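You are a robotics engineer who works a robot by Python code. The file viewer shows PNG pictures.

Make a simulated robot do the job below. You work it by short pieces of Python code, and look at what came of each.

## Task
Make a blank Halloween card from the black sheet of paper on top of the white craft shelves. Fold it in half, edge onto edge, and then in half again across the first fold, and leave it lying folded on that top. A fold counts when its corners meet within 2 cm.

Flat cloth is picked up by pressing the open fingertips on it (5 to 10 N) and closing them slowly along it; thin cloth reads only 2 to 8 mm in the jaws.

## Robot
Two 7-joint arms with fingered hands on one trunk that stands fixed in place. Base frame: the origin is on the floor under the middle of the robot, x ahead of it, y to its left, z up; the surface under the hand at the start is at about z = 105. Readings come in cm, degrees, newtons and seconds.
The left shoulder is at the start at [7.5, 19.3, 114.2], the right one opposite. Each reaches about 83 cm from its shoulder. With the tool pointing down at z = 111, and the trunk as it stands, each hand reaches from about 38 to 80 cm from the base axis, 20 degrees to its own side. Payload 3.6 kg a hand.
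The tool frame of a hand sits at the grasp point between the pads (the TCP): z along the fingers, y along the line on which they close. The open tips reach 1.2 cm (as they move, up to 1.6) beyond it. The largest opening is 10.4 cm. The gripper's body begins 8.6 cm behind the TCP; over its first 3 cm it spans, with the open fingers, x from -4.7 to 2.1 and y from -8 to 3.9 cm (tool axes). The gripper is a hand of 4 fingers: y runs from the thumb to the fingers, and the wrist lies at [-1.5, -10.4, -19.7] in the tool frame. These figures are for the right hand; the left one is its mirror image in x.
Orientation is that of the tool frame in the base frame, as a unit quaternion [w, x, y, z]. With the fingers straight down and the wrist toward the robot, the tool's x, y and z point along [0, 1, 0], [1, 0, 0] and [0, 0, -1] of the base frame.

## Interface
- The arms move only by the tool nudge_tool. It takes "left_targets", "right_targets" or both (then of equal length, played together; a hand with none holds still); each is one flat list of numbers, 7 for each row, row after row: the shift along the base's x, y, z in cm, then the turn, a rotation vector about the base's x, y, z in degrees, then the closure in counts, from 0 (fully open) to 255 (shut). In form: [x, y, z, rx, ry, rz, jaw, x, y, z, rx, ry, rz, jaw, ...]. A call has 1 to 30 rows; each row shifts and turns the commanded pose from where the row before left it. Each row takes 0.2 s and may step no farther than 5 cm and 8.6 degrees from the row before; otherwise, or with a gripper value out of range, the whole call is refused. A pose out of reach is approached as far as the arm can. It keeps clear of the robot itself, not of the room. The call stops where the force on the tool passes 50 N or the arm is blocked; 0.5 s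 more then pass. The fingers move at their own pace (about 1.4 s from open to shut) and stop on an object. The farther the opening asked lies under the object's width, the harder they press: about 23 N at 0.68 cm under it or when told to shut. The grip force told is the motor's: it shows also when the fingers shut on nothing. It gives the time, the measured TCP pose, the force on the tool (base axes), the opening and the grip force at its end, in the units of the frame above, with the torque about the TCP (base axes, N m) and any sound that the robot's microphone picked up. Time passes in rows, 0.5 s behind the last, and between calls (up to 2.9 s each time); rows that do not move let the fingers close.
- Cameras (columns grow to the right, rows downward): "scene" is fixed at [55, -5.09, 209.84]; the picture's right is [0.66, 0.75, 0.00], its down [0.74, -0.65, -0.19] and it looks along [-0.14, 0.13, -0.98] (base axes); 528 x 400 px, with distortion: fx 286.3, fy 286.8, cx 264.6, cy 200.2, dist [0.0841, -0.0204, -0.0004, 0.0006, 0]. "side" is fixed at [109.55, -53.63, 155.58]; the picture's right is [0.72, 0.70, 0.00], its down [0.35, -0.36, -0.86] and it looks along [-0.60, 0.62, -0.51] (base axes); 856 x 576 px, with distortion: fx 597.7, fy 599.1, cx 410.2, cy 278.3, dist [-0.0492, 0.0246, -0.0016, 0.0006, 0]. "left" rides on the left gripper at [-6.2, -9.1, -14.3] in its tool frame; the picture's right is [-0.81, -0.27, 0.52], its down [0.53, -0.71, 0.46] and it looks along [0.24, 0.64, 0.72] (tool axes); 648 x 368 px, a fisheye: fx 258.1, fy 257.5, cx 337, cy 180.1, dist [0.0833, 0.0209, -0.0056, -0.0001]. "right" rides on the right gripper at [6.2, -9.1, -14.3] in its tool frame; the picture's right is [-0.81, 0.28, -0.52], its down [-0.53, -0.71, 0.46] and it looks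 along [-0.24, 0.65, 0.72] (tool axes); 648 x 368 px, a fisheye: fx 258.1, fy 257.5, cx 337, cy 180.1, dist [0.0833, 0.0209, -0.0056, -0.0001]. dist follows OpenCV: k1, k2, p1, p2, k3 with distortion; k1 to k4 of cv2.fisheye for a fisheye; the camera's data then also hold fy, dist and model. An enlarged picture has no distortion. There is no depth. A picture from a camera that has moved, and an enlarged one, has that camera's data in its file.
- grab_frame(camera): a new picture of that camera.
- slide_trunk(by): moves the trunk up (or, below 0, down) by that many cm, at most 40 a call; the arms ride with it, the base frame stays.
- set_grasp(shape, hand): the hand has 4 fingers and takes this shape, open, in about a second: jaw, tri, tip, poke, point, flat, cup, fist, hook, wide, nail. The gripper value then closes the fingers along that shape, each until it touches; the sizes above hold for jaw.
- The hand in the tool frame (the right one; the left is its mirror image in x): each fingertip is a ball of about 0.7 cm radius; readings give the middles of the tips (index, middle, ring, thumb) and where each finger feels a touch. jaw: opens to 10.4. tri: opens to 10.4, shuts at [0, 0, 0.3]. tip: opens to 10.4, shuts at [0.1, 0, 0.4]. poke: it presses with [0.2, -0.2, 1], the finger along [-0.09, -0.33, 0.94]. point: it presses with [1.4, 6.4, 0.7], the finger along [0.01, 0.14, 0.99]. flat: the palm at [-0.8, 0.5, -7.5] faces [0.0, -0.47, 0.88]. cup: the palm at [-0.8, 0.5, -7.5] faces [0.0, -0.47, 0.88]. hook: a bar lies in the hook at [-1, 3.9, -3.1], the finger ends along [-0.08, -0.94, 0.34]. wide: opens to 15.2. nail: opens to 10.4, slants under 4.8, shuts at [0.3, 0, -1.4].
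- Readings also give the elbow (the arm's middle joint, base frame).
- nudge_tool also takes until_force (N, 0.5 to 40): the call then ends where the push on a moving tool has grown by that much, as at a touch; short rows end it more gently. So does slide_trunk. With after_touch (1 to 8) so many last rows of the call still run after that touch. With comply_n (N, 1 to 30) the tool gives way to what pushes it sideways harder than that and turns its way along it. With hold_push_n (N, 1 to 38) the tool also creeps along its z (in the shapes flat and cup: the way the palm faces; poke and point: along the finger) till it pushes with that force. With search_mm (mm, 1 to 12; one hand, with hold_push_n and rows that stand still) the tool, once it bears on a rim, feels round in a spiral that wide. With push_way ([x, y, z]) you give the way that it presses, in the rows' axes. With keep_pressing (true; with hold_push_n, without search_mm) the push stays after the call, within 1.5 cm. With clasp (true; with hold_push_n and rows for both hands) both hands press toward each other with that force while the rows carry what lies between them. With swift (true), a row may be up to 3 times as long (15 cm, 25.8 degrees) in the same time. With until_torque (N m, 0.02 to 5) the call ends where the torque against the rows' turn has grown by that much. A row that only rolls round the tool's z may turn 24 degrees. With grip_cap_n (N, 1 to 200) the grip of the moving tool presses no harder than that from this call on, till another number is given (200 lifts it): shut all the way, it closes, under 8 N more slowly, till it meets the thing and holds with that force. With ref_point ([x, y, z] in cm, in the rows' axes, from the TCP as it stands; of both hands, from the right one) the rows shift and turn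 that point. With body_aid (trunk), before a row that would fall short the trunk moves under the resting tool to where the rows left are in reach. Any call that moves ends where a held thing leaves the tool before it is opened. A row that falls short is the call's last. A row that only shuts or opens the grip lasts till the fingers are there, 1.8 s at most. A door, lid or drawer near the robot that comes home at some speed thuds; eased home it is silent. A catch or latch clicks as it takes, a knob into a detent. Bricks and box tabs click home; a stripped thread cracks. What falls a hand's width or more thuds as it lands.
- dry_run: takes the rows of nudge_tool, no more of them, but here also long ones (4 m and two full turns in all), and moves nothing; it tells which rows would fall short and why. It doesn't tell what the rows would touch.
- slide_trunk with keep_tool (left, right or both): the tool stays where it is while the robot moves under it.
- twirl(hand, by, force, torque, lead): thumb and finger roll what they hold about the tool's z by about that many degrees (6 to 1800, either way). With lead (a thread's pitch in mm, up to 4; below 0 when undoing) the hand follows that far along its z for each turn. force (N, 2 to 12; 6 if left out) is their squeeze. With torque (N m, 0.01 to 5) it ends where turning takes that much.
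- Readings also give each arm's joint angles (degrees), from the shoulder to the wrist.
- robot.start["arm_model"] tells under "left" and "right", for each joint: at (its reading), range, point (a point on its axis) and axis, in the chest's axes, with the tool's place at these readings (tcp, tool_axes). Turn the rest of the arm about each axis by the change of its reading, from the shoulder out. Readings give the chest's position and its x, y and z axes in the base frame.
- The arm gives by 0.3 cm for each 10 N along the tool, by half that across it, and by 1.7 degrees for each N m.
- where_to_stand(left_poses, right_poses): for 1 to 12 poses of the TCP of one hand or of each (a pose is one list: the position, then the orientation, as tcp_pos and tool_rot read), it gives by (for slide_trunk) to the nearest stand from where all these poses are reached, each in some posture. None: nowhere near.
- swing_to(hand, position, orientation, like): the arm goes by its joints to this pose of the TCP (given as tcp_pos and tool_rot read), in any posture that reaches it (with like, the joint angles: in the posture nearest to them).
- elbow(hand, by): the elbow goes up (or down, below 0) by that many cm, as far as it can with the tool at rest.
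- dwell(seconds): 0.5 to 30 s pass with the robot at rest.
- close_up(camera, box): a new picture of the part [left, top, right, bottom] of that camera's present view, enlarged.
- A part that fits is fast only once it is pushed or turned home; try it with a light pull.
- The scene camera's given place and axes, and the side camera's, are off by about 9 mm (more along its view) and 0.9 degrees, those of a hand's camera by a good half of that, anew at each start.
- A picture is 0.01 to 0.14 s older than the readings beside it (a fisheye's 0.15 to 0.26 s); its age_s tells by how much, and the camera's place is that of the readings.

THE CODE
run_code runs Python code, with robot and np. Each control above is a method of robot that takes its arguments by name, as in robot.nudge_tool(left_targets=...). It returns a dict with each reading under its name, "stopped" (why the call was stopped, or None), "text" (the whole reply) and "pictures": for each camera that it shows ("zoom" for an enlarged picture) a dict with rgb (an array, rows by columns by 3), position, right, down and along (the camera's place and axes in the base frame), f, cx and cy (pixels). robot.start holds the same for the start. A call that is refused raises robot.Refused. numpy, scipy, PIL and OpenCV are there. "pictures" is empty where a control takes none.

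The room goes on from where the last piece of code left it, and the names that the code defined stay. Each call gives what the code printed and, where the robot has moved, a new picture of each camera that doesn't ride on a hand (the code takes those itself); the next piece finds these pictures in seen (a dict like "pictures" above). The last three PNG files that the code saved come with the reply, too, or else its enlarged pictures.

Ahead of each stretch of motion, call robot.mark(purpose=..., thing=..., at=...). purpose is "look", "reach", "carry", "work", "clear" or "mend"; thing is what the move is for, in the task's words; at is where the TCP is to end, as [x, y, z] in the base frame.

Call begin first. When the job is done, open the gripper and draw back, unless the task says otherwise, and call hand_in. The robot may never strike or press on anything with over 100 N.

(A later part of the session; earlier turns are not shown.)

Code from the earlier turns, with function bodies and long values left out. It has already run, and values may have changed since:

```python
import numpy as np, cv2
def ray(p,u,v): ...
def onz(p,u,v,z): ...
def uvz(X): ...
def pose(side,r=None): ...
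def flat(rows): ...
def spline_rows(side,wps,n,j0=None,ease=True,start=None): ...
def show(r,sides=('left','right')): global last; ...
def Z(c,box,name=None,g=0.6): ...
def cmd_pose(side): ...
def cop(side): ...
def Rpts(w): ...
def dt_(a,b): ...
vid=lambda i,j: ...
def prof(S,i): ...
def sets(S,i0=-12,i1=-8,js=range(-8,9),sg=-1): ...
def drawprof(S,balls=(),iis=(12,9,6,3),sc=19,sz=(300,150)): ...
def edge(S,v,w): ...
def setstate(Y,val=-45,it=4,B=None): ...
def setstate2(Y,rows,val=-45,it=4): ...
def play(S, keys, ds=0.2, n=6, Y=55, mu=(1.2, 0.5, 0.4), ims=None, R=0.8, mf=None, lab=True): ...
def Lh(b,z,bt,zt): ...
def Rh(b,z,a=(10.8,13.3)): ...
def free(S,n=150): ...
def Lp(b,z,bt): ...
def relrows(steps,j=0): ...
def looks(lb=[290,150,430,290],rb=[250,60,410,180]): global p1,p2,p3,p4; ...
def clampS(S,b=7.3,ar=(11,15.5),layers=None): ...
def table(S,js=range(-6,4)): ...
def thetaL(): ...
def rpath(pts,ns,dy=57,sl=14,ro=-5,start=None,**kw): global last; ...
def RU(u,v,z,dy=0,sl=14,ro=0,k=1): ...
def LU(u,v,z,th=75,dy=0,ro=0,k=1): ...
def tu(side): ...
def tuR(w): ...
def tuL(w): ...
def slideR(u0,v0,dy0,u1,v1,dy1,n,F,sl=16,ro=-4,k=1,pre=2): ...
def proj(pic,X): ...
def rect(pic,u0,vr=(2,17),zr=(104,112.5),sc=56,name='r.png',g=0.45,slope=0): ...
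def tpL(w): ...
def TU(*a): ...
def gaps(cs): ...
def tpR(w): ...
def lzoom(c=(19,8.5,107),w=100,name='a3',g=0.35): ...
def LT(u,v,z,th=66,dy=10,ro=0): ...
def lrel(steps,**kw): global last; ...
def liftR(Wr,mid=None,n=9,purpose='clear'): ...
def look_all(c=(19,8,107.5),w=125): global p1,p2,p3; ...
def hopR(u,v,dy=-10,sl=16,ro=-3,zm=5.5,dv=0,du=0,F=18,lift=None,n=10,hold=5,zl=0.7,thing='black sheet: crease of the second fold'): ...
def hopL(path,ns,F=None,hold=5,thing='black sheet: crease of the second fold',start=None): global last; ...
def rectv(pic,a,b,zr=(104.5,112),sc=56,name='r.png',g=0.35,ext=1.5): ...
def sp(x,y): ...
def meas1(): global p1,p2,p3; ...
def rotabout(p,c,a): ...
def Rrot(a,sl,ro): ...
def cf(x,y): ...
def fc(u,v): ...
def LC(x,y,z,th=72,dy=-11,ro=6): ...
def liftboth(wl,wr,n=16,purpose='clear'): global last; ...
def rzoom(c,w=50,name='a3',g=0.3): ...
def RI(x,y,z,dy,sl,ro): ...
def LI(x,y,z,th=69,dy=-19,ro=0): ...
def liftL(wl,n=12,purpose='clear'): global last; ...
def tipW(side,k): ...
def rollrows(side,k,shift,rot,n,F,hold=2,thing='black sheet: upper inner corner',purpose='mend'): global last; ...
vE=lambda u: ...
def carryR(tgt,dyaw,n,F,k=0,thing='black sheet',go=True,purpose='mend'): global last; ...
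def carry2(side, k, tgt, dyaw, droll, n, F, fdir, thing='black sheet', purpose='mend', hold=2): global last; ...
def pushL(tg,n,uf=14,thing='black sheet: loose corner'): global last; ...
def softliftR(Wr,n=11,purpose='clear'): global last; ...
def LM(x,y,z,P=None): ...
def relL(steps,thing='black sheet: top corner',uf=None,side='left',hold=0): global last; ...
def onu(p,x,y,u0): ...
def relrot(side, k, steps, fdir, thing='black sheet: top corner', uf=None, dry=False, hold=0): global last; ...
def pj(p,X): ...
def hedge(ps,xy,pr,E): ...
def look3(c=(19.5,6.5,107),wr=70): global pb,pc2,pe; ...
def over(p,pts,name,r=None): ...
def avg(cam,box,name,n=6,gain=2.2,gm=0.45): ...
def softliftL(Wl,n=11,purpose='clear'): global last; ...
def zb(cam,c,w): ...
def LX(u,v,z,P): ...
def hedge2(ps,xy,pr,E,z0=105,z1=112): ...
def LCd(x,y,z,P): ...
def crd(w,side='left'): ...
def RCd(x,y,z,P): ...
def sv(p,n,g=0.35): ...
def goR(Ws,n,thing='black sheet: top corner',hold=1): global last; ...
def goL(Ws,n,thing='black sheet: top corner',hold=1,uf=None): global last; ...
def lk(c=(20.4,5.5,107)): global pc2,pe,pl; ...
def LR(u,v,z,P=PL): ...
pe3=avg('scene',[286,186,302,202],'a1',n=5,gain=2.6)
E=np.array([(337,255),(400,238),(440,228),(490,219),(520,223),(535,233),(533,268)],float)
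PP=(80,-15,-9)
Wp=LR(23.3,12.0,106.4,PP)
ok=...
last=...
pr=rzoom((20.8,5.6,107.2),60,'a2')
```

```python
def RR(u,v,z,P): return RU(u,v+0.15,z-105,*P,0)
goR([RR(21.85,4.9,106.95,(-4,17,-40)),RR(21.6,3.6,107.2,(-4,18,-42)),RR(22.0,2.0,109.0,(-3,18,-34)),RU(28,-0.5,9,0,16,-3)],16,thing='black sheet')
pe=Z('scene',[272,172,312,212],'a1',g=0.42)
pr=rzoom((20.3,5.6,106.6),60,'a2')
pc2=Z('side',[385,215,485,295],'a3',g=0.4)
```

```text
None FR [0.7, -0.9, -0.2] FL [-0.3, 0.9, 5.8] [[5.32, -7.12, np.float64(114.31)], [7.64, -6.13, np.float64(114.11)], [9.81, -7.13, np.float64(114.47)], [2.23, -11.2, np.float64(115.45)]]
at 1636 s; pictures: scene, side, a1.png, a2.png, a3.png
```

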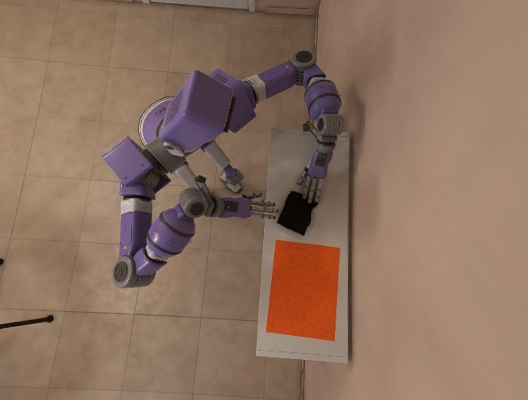

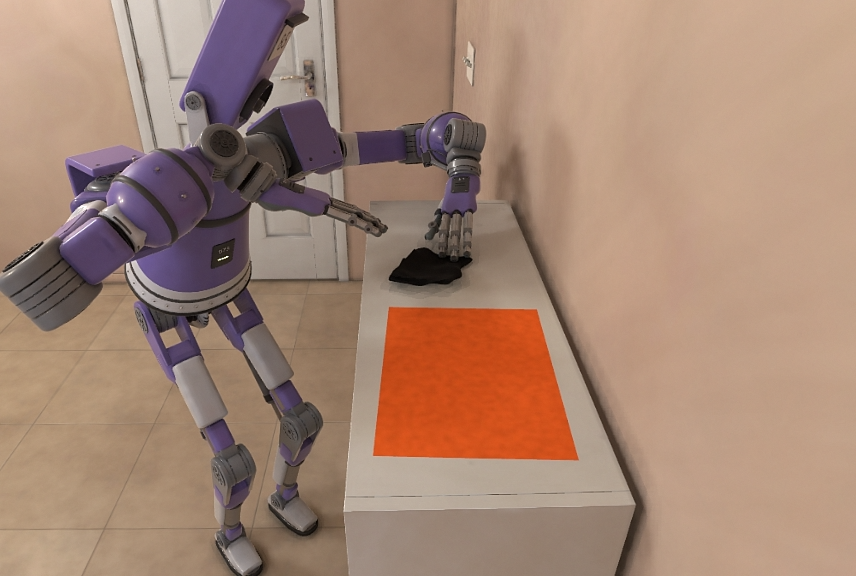

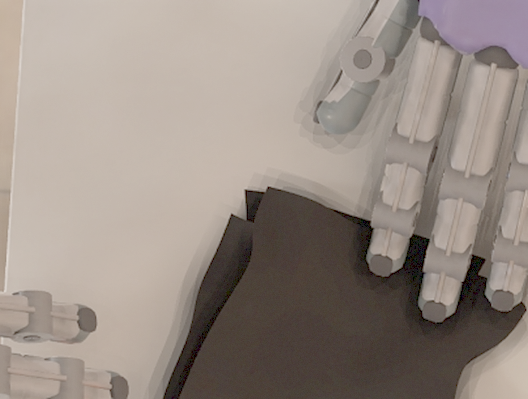

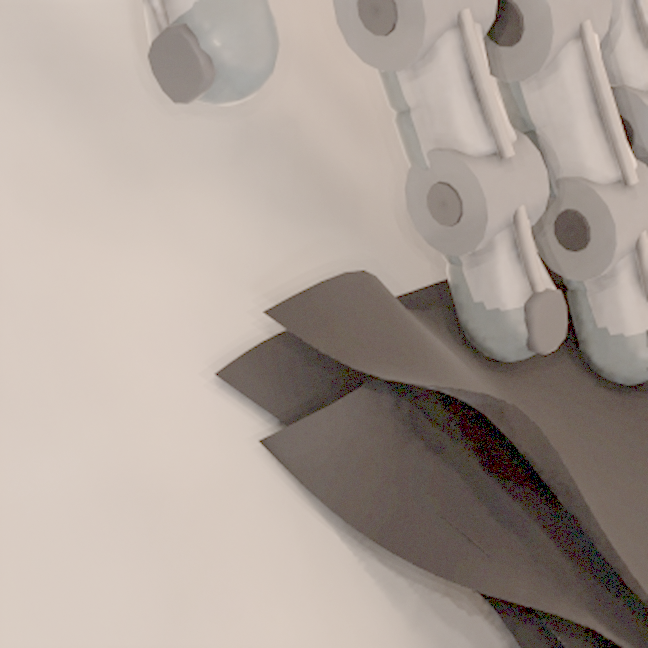

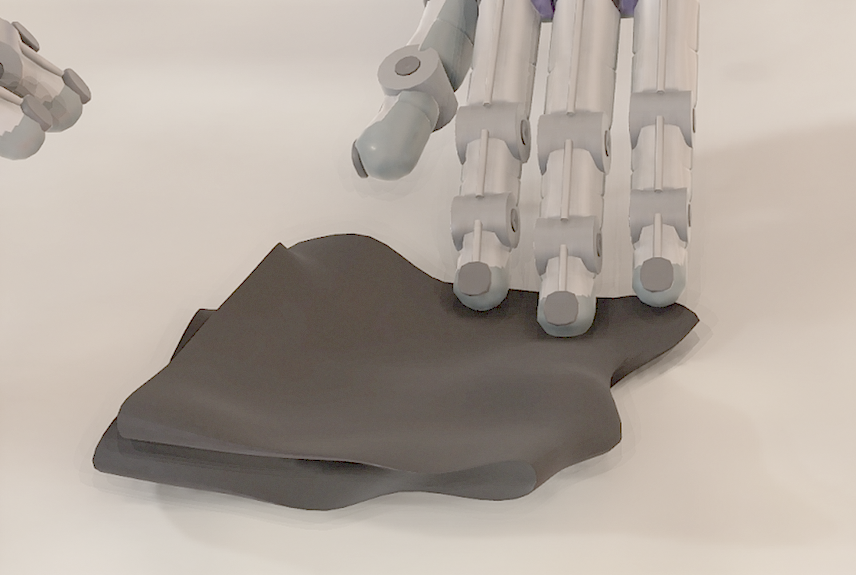

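```python
softliftL(LU(13.5,16.5,6.5,80,10),n=12)
robot.dwell(seconds=1.5)
pe=Z('scene',[280,180,304,204],'a1',g=0.42)
pr=rzoom((20.0,5.4,106.2),48,'a2')
pl=lzoom((20.0,5.4,106.2),56,'a3')
```

```text
every row is in reach
None [[12.9, 14.0, 111.8], [13.5, 16.4, 111.4], [12.3, 18.4, 111.7], [9.2, 10.4, 113.3]]
at 1642 s; pictures: scene, side, a1.png, a2.png, a3.png
```

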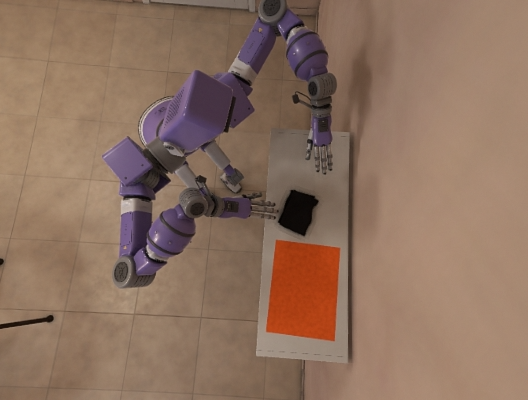

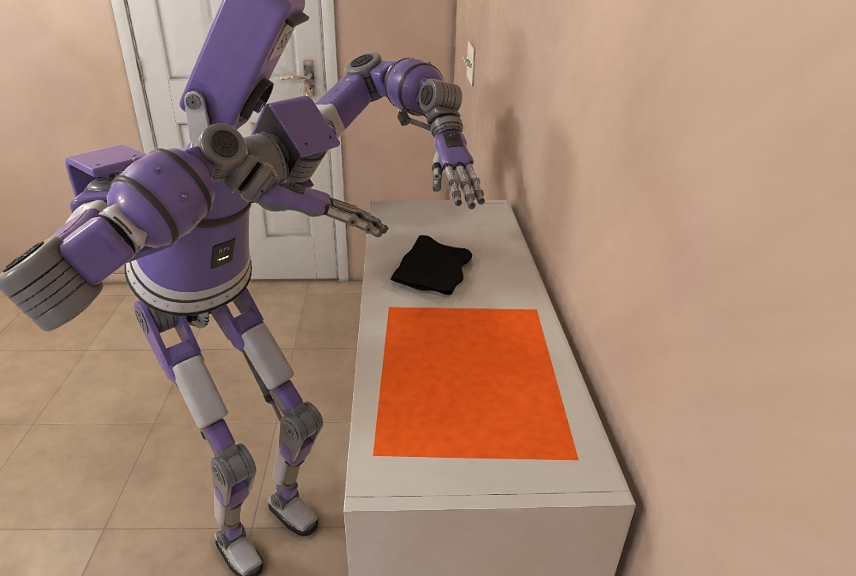

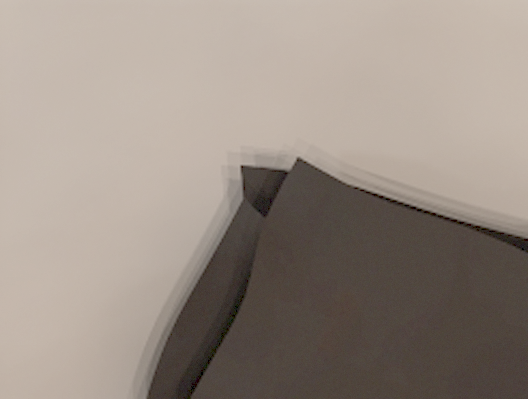

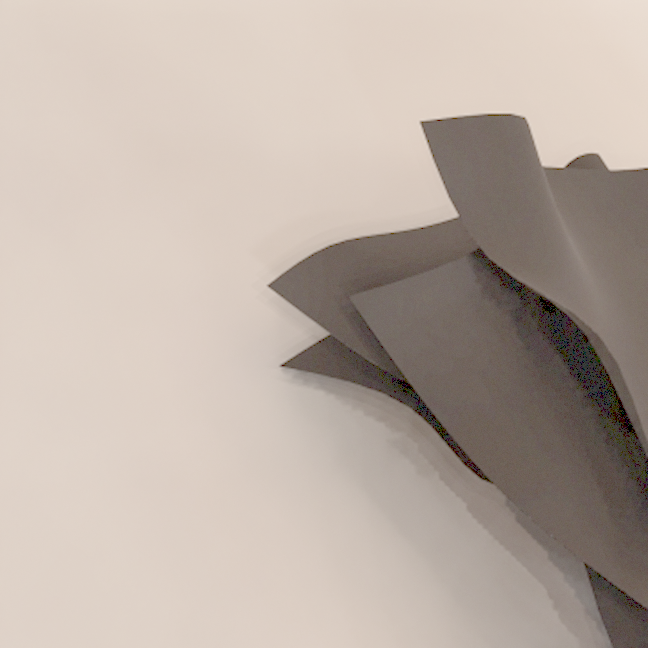

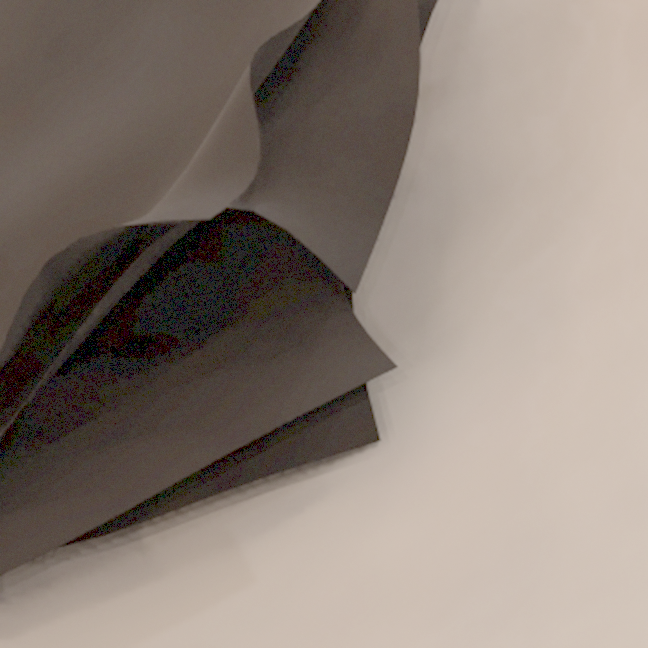

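```python
cs={'D':TU((pl,213,219),(pr,420,122)),'A':TU((pl,355,294),(pr,350,295)),'B':TU((pl,397,367),(pr,267,286)),'C':TU((pl,380,439),(pr,280,366))}
print(cs);print(gaps(cs))
print('D scene',TU((pe,298,157),(pr,420,122)),'B',TU((pe,241,165),(pr,267,286)))
print('crest',TU((pl,135,224),(pr,523,116)))
print('Dcol1',TU((pl,258,170),(pr,485,255)),'Dcol2',TU((pl,250,65),(pr,570,320)))
pr2=rzoom((23,6.5,106.5),100,'a2');pl2=lzoom((22,8,106.5),110,'a3');ps=Z('side',[385,215,485,300],'a1',g=0.4)
```

```text
{'D': (array([ 19.25,   5.88, 108.69]), array([0.19, 0.19])), 'A': (array([ 19.76,   4.95, 106.8 ]), array([0.2, 0.2])), 'B': (array([ 18.92,   4.91, 106.22]), array([0.19, 0.19])), 'C': (array([ 19.56,   5.38, 105.18]), array([0.19, 0.19]))}
{'DA': 2.17, 'DB': 2.67, 'DC': 3.56, 'AB': 1.02, 'AC': 1.69, 'BC': 1.31}
D scene (array([ 19.34,   6.06, 108.8 ]), array([0.01, 0.01])) B (array([ 19.01,   5.02, 106.36]), array([0., 0.]))
crest (array([ 20.06,   6.69, 109.  ]), array([0.43, 0.43]))
Dcol1 (array([ 20.75,   5.25, 108.19]), array([0.2, 0.2])) Dcol2 (array([ 22.01,   4.78, 108.58]), array([0.08, 0.08]))
at 1642 s; pictures: a2.png, a3.png, a1.png
```

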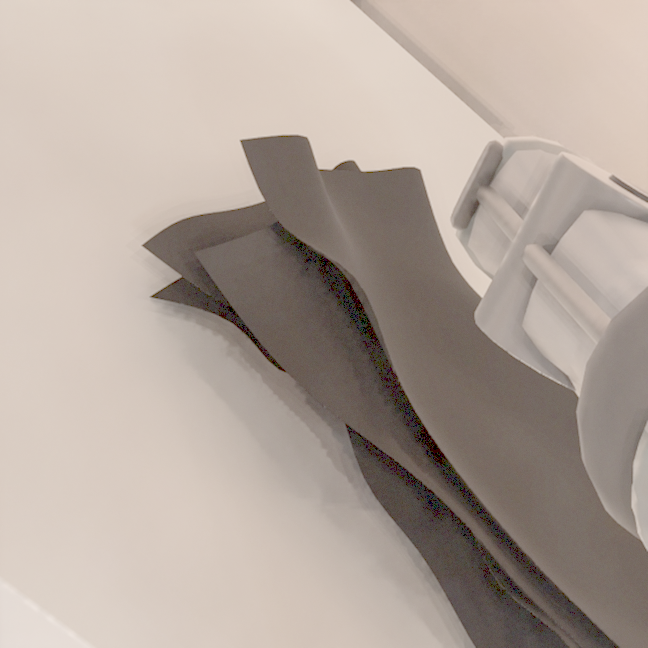

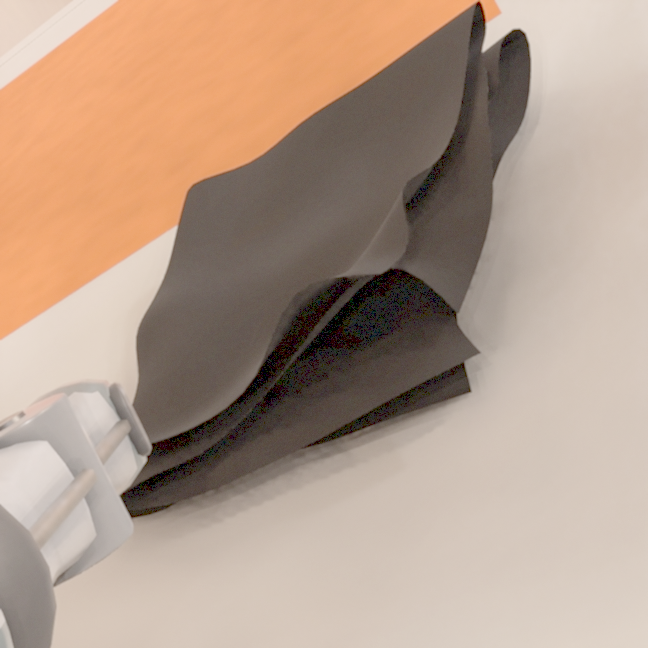

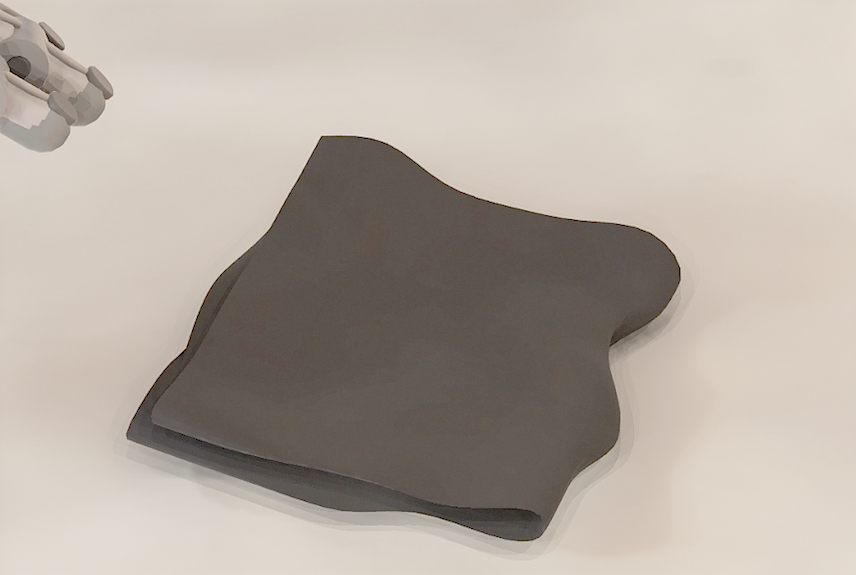

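```python
pw=Z('scene',[262,170,334,242],'a1',g=0.5)
CO=np.array([19.3,5.95]);CY=-21
for ro in (4,8,12):
    q=cf(8,6);print('R',ro,crd(RU(q[0],q[1],0.75,0,22,ro),'right'))
for P in [(80,10,30),(80,10,38),(84,10,15),(86,10,0),(86,10,-15),(86,10,-25),(82,10,-25)]:
    w=LCd(0.7,4.3,107.8,P);print('L',P,crd(w))
seq=[LCd(-1.5,2.2,107.3,(80,10,34)),LCd(0.7,2.3,107.3,(80,10,34)),LCd(0.9,4.3,107.8,(84,10,15)),LCd(0.9,4.3,107.8,(86,10,-22))]
rows=spline_rows('left',seq,28,j0=0,start=cmd_pose('left'));print(robot.dry_run(left_targets=flat(rows))['text'][:400])
```

```text
R 4 [[6.14, 4.28, 106.41], [8.0, 6.0, 105.75], [10.34, 5.96, 106.08], [5.1, -0.53, 108.44]]
R 8 [[6.14, 4.35, 106.56], [8.0, 6.0, 105.75], [10.36, 5.9, 105.94], [5.1, -0.38, 108.77]]
R 12 [[6.16, 4.42, 106.71], [8.0, 6.0, 105.75], [10.36, 5.84, 105.8], [5.13, -0.23, 109.09]]
L (80, 10, 30) [[0.52, 2.4, 109.37], [0.49, 4.43, 107.8], [-1.39, 5.63, 107.11], [-2.1, -1.12, 112.47]]
L (80, 10, 38) [[0.44, 2.62, 109.62], [0.49, 4.43, 107.8], [-1.35, 5.53, 106.87], [-2.35, -0.47, 113.01]]
L (84, 10, 15) [[0.67, 2.12, 108.89], [0.49, 4.43, 107.8], [-1.42, 5.77, 107.67], [-1.63, -1.94, 111.56]]
L (86, 10, 0) [[0.76, 1.93, 108.32], [0.49, 4.43, 107.8], [-1.4, 5.75, 108.21], [-1.27, -2.64, 110.27]]
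L (86, 10, -15) [[0.77, 1.89, 107.67], [0.49, 4.43, 107.8], [-1.34, 5.59, 108.68], [-1.12, -3.05, 108.64]]
L (86, 10, -25) [[0.75, 1.94, 107.24], [0.49, 4.43, 107.8], [-1.27, 5.42, 108.97], [-1.1, -3.1, 107.51]]
L (82, 10, -25) [[0.71, 1.95, 107.17], [0.49, 4.43, 107.8], [-1.31, 5.44, 108.91], [-1.29, -3.03, 107.17]]
every row is in reach
left fingertips at the last pose, as now bent (base frame): [[46.5, 16.9, 107.3], [48.6, 18.3, 107.9], [48.9, 20.4, 108.9], [41.3, 16.4, 107.9]]
at 1642 s; pictures: scene, side, a1.png
```

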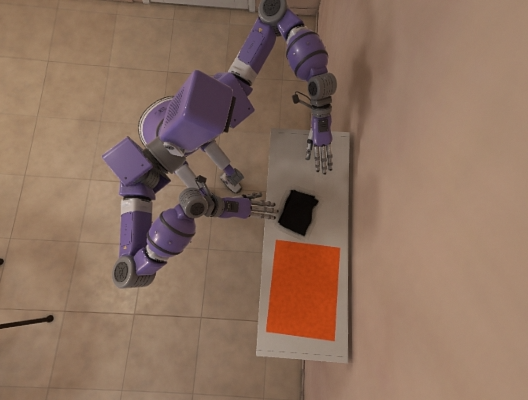

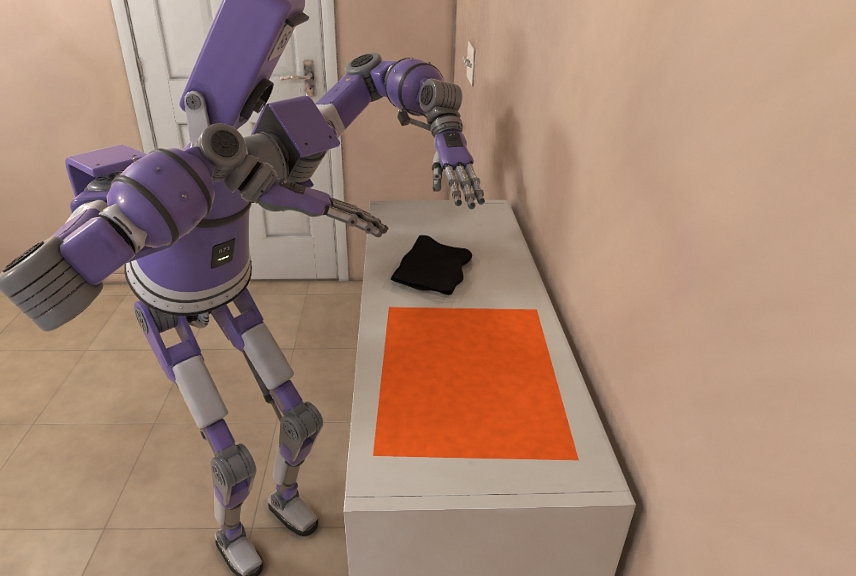

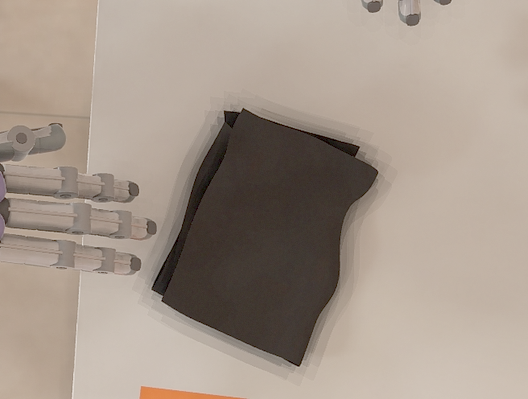

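```python
CY=-22
q=cf(8.3,6)
ok=hopR(q[0],q[1],dy=0,sl=22,ro=13,zm=4.6,F=5,n=11,hold=6,zl=0.95,thing='black sheet: hold the card')
pe=Z('scene',[274,178,314,218],'a1',g=0.42)
pr=rzoom((20.5,7,106.6),80,'a2')
pl=lzoom((20.5,7.5,106.6),76,'a3')
```

```text
None [0.2, -0.4, 1.8]
t 1646.0 stopped None
right tcp uvz [ 26.64  -1.6  102.88] F [-0.1, -0.1, 4.1] T [0.18, -0.39, -0.01] gap 0.01 grip 0.0 q [111.2, 31.5, -68.5, 120.7, 68.1, -70.0, 50.7] elbow [ 46.62 -37.02 111.44]
   tips [[26.94, 7.63, 106.71], [29.18, 8.61, 105.82], [31.35, 7.48, 105.71], [24.28, 3.7, 108.93]]
  | left_mean force: [-0.1, 0.02, -0.19]
  | right_mean force: [0.17, -0.08, 2.01]
  | right_still pressing with: 5
  | right joints allow a turn about the tool's z of: [170.0, -200.0]
  | chest position: [5.72, -0.11, 115.44]
cop [ 30.65   8.   105.05]
at 1646 s; pictures: scene, side, a1.png, a2.png, a3.png
```

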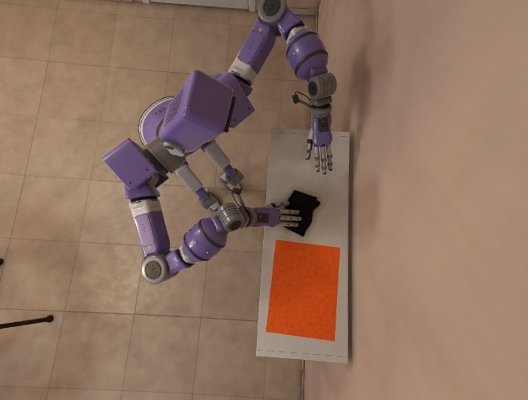

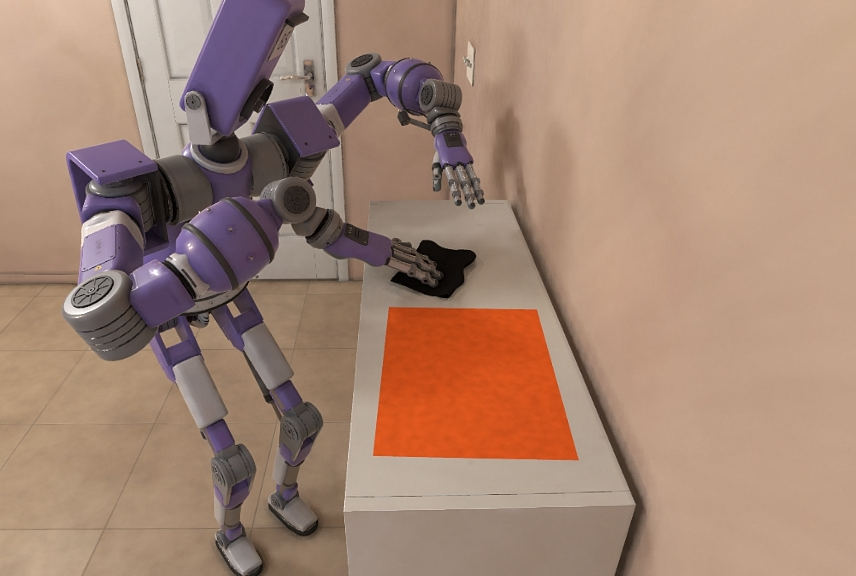

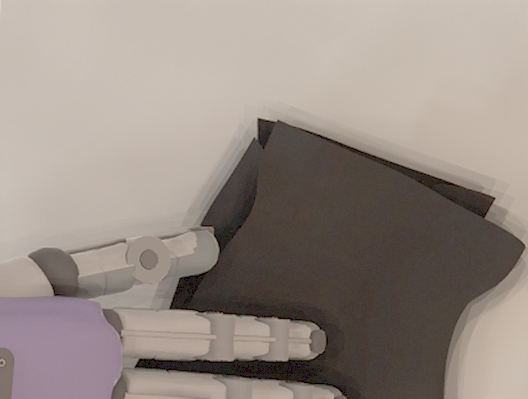

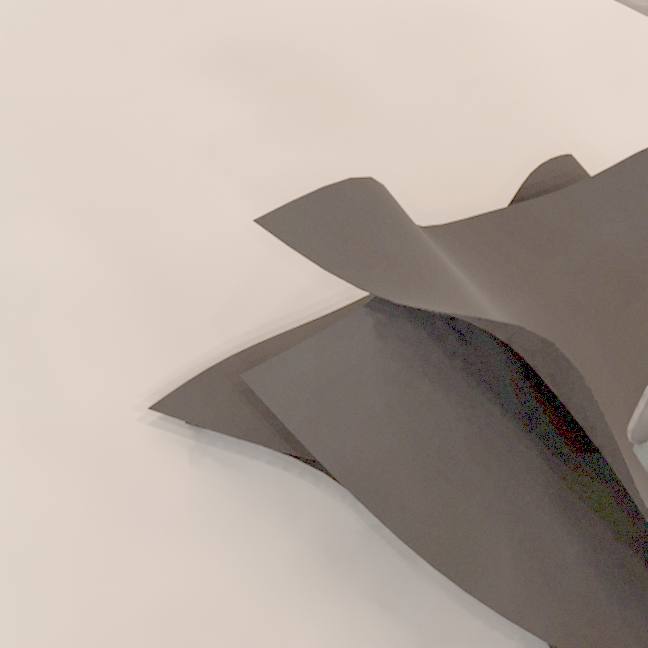

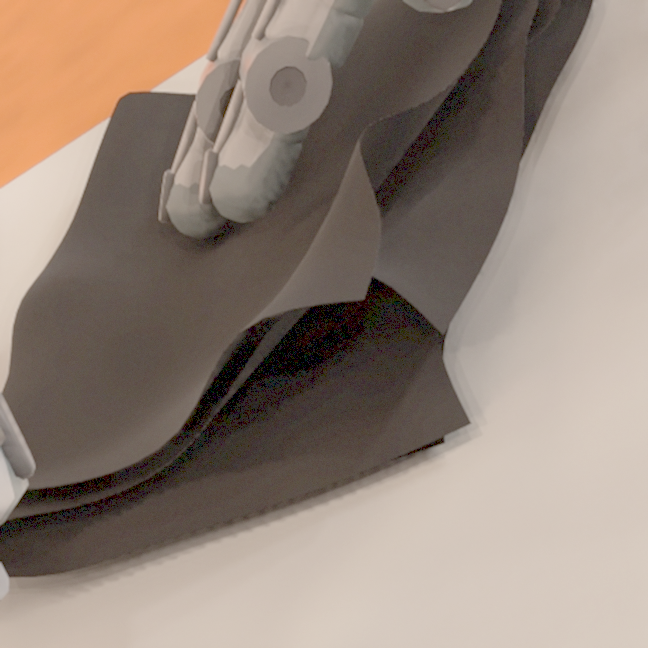

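```python
cs={'D':TU((pl,366,300),(pr,254,221)),'A':TU((pl,445,337),(pr,241,374)),'B':TU((pl,469,423),(pr,149,408))}
print(cs,'Dscene',TU((pe,278,121),(pr,254,221)),TU((pe,278,121),(pl,366,300)))
CO=np.array(TU((pe,278,121),(pr,254,221))[0][:2]);
a=uvz(onz(pe,470,212,106.8))[:2]-CO;print('edge yaw',np.degrees(np.arctan2(-a[0],a[1])))
CY=float(np.degrees(np.arctan2(-a[0],a[1])))
E=np.array([(366,300),(320,305),(275,314),(245,330),(220,360),(200,400),(175,437),(130,465),(80,482),(30,488)],float)
for xy in [(295,128),(310,135),(330,144),(350,153),(375,164),(400,176),(430,192),(470,212)]:
    X,e=hedge2(pe,xy,pl,E,105,110);print('D',fc(*X[:2]),X[2],e)
EB=np.array([(469,423),(400,457),(300,500),(200,535),(100,565),(20,575)],float)
for xy in [(385,162),(420,174),(460,187),(494,199)]:
    X,e=hedge2(pe,xy,pl,EB,104.8,107);print('B',fc(*X[:2]),X[2],e)
for k in cs: print(k,fc(*cs[k][0][:2]),cs[k][0][2])
# A's left edge, taken to lie 1.15 cm inside
for xy in [(375,278),(320,302),(280,335),(240,385),(200,430),(150,475),(80,505)]:
    o,d=ray(pl,*xy);ts=np.linspace(15,45,600);Pn=[uvz(o+d*t) for t in ts];i=np.argmin([abs(fc(*p[:2])[0]-1.1) for p in Pn]);print('A',fc(*Pn[i][:2]),Pn[i][2].round(2))
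```

```text
{'D': (array([ 19.23,   6.5 , 107.63]), array([0.17, 0.17])), 'A': (array([ 19.57,   5.83, 106.32]), array([0.19, 0.19])), 'B': (array([ 18.69,   6.05, 105.39]), array([0.16, 0.16]))} Dscene (array([ 19.33,   6.63, 107.74]), array([0.04, 0.04])) (array([ 19.3 ,   6.54, 107.44]), array([0.11, 0.11]))
edge yaw -23.170937979619953
D [0.   0.68] 107.68 0.4
D [0.03 1.26] 107.74 0.8
D [-0.03  2.06] 107.48 0.1
D [-0.16  2.87] 106.92 0.5
D [-0.26  3.87] 106.52 0.1
D [-0.26  4.87] 106.44 0.2
D [-0.14  6.09] 106.56 0.2
D [-0.08  7.7 ] 106.48 71.7
B [-0.81  4.22] 105.2 0.5
B [-0.9   5.56] 105.32 0.1
B [-0.99  7.07] 105.62 14.3
B [-1.11  8.38] 105.58 80.6
D [-0.04 -0.16] 107.63
A [ 0.54 -0.64] 106.32
B [-0.36 -0.79] 105.39
A [1.09 0.01] 107.12
A [1.08 0.92] 107.09
A [1.08 1.73] 106.83
A [1.1  2.74] 106.26
A [1.08 3.74] 105.78
A [1.11 5.01] 105.29
A [1.11 6.51] 105.19
at 1646 s; pictures: none, as the robot has not moved
```

```python
PE=(80,9,33)
print(crd(LCd(-0.15,1.4,106.65,PE)))
goL([LCd(-4.5,3.5,109.5,(80,9,22)),LCd(-2.2,1.6,107.0,PE),LCd(-1.1,1.4,106.65,PE),LCd(-0.2,1.4,106.65,PE)],17,hold=2)
def lk2(c=(20.3,7.5,107)):
    global pe,pc2,pr
    pe=Z('scene',[278,176,314,212],'a1',g=0.42)
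    pr=rzoom(c,80,'a2')
    pc2=Z('side',[402,220,462,260],'a3',g=0.4)
lk2()
```

```text
[[-0.33, -0.43, 108.31], [-0.37, 1.52, 106.65], [-2.26, 2.65, 105.86], [-2.96, -3.87, 111.49]]
None FL [0.2, -0.4, -1.3] FR [0.4, -1.0, 4.8] [[-0.42, -0.55, np.float64(108.49)], [-0.54, 1.3, np.float64(106.85)], [-2.3, 2.52, np.float64(105.95)], [-3.02, -4.0, np.float64(111.62)]]
at 1650 s; pictures: scene, side, a1.png, a2.png, a3.png
```

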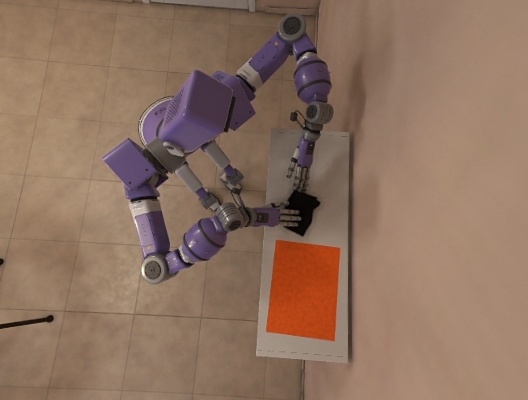

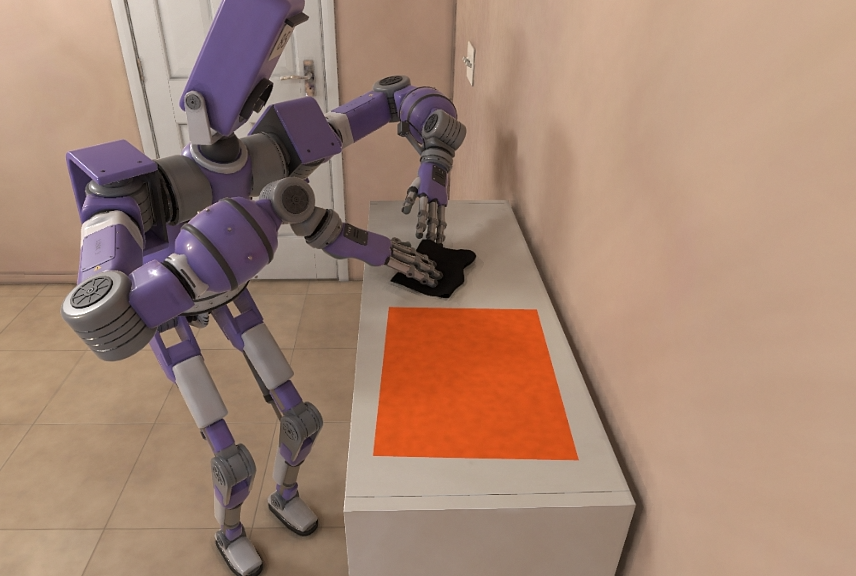

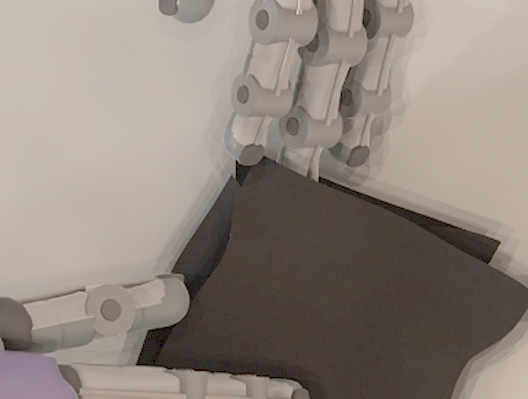

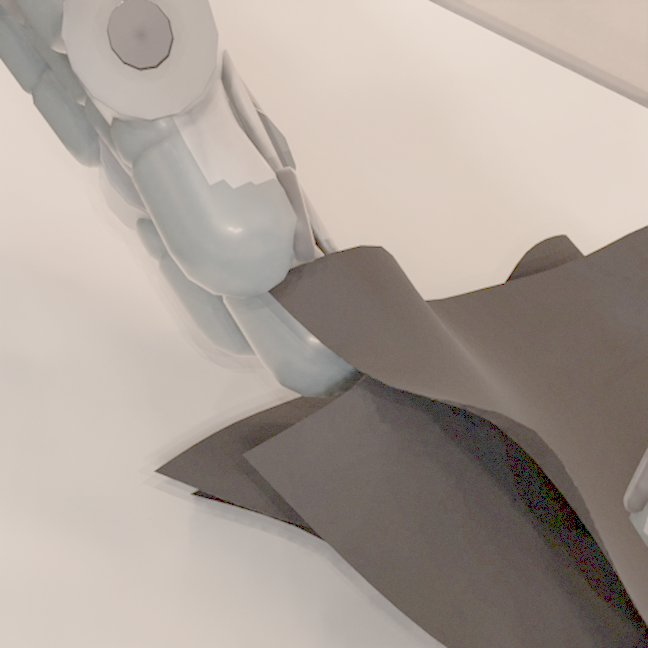

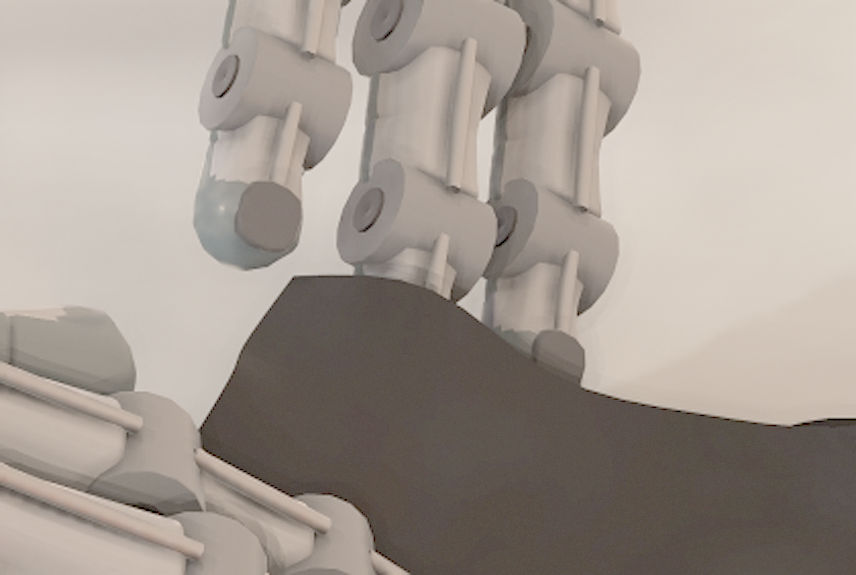

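```python
goL([LCd(0.15,1.5,107.15,PE),LCd(0.5,1.8,107.6,(81,9,32)),LCd(0.85,3.0,107.7,(83,9,28)),LCd(1.0,4.3,107.65,(85,9,20))],14,hold=2)
lk2((20.8,8.3,107.7))
```

```text
None FL [-0.3, -1.0, -0.2] FR [-0.6, -0.5, 5.3] [[0.95, 2.04, np.float64(109.0)], [0.69, 4.15, np.float64(107.74)], [-1.13, 5.55, np.float64(107.35)], [-1.3, -1.85, np.float64(111.86)]]
at 1655 s; pictures: scene, side, a1.png, a2.png, a3.png
```

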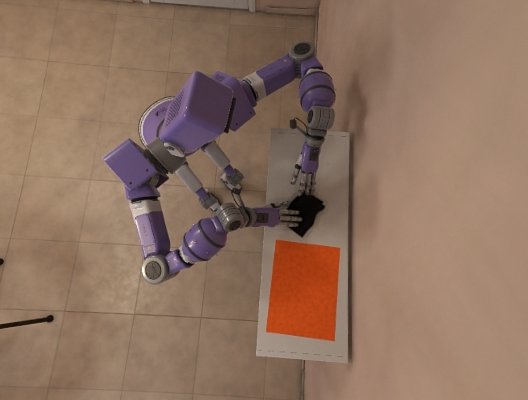

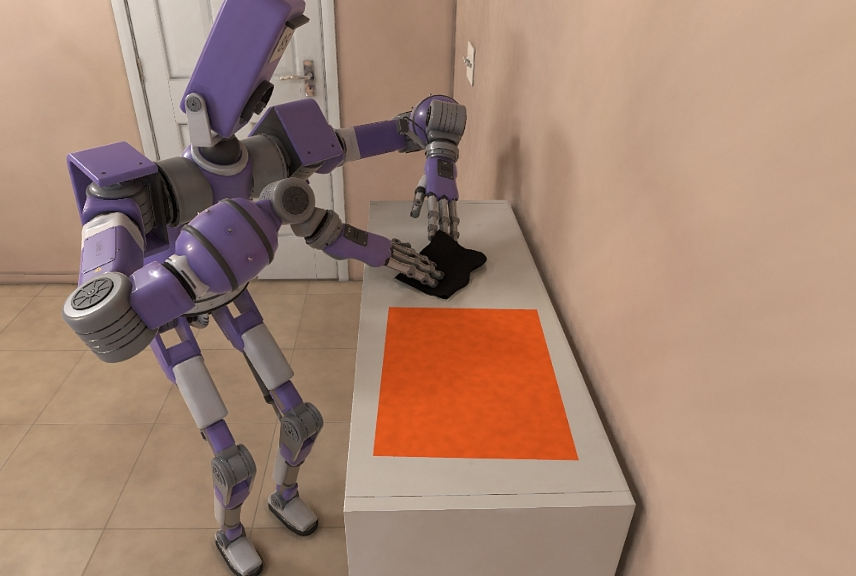

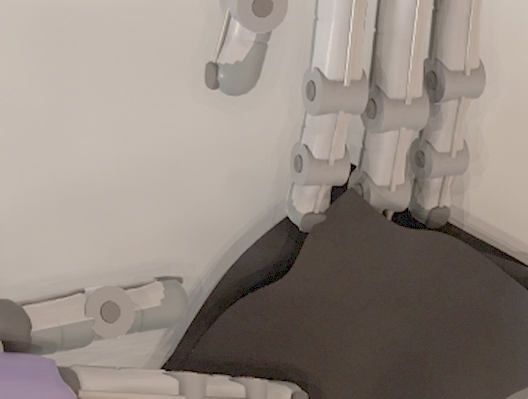

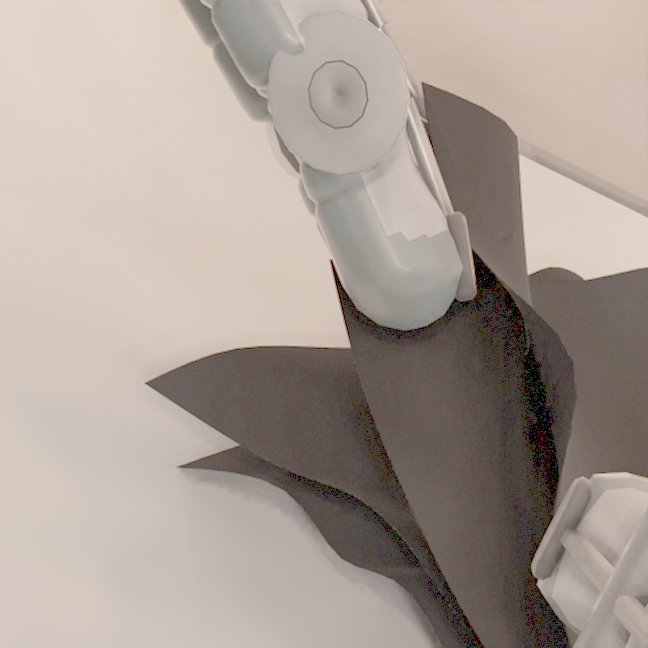

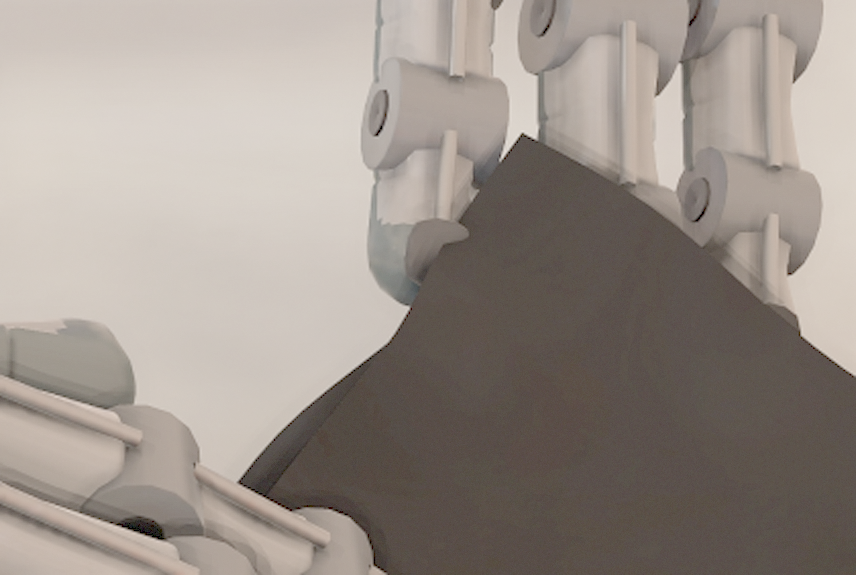

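```python
print('D',TU((pe,354,190),(pr,422,82)),TU((pc2,523,134),(pr,422,82)))
print('A?',TU((pe,353,165),(pr,331,261)),'B?',TU((pe,353,165),(pr,145,383)))
for z in (105.1,105.8): print(uvz(onz(pr,145,383,z)).round(2),uvz(onz(pr,178,467,z)).round(2))
pw=Z('scene',[266,170,338,242],'a1',g=0.5)
pl=lzoom((21,9,107.5),90,'a3')
print(tu('left'), tu('right'), uvz(cop('right')))
```

```text
D (array([ 20.82,   9.43, 110.31]), array([0.12, 0.12])) (array([ 20.73,   9.31, 110.34]), array([0.03, 0.03]))
A? (array([ 19.98,   9.68, 108.12]), array([0.32, 0.32])) B? (array([ 18.76,  10.  , 105.47]), array([0.3, 0.3]))
[ 18.3   10.81 105.1 ] [ 19.26   9.12 105.1 ]
[ 18.57   9.44 105.8 ] [ 19.47   7.85 105.8 ]
[[21.0, 8.1, 109.0], [21.6, 10.2, 107.7], [20.5, 12.2, 107.3], [17.4, 5.4, 111.9]] [[27.0, 7.6, 106.7], [29.3, 8.6, 105.7], [31.6, 7.5, 105.8], [24.3, 3.7, 108.9]] [ 30.63   7.4  105.05]
at 1655 s; pictures: a1.png, a3.png
```

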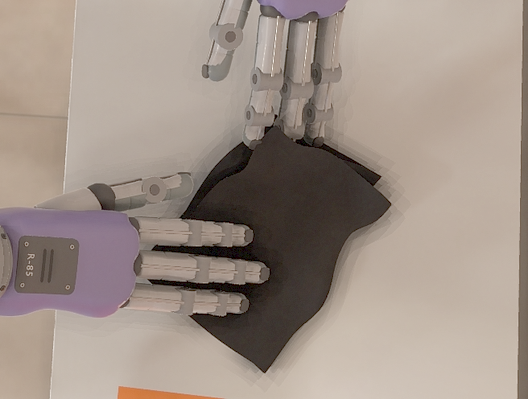

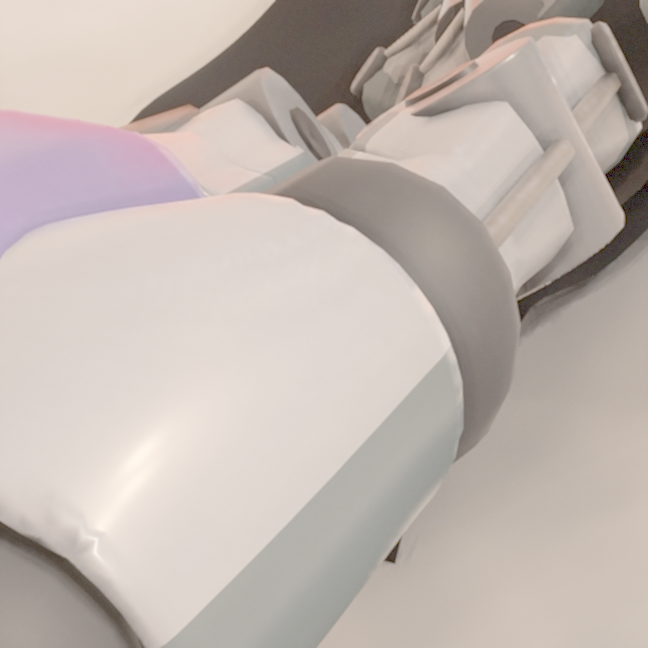

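```python
goL([LCd(0.85,3.0,107.6,(83,9,28)),LCd(0.5,1.8,107.3,(81,9,32)),LCd(0.0,1.3,106.8,PE),LCd(-0.35,1.2,106.65,PE)],13,hold=1)
robot.mark(purpose='mend',thing='black sheet: hold the card',at=pose('right')[0].round(1).tolist())
r=robot.nudge_tool(right_targets=[0]*7*5,hold_push_n=16,push_way=[0,0,-1],keep_pressing=True);last={**last,**r};show(r,('right',));print(uvz(cop('right')))
lk2()
```

```text
None FL [-0.3, -0.5, -0.1] FR [-0.2, 0.6, 5.6] [[-0.63, -0.61, np.float64(108.43)], [-0.75, 1.24, np.float64(106.79)], [-2.52, 2.47, np.float64(105.9)], [-3.21, -4.07, np.float64(111.56)]]
t 1659.3 stopped None
right tcp uvz [ 26.83  -1.5  102.23] F [0.3, -1.0, 11.7] T [0.55, -1.11, 0.07] gap 0.01 grip 0.1 q [109.7, 32.3, -68.9, 122.2, 65.0, -68.6, 51.0] elbow [ 46.6  -37.81 110.63]
   tips [[27.09, 7.61, 106.34], [29.23, 8.77, 105.6], [31.48, 7.61, 105.57], [24.39, 3.62, 108.4]]
  | left_mean force: [-0.02, -0.11, 0.06]
  | right_mean force: [-0.79, -0.57, 9.38]
  | right_still pressing with: 16
  | right joints allow a turn about the tool's z of: [170.0, -200.0]
  | chest position: [5.64, -0.05, 115.63]
[ 30.83   8.26 105.05]
at 1659 s; pictures: scene, side, a1.png, a2.png, a3.png
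```

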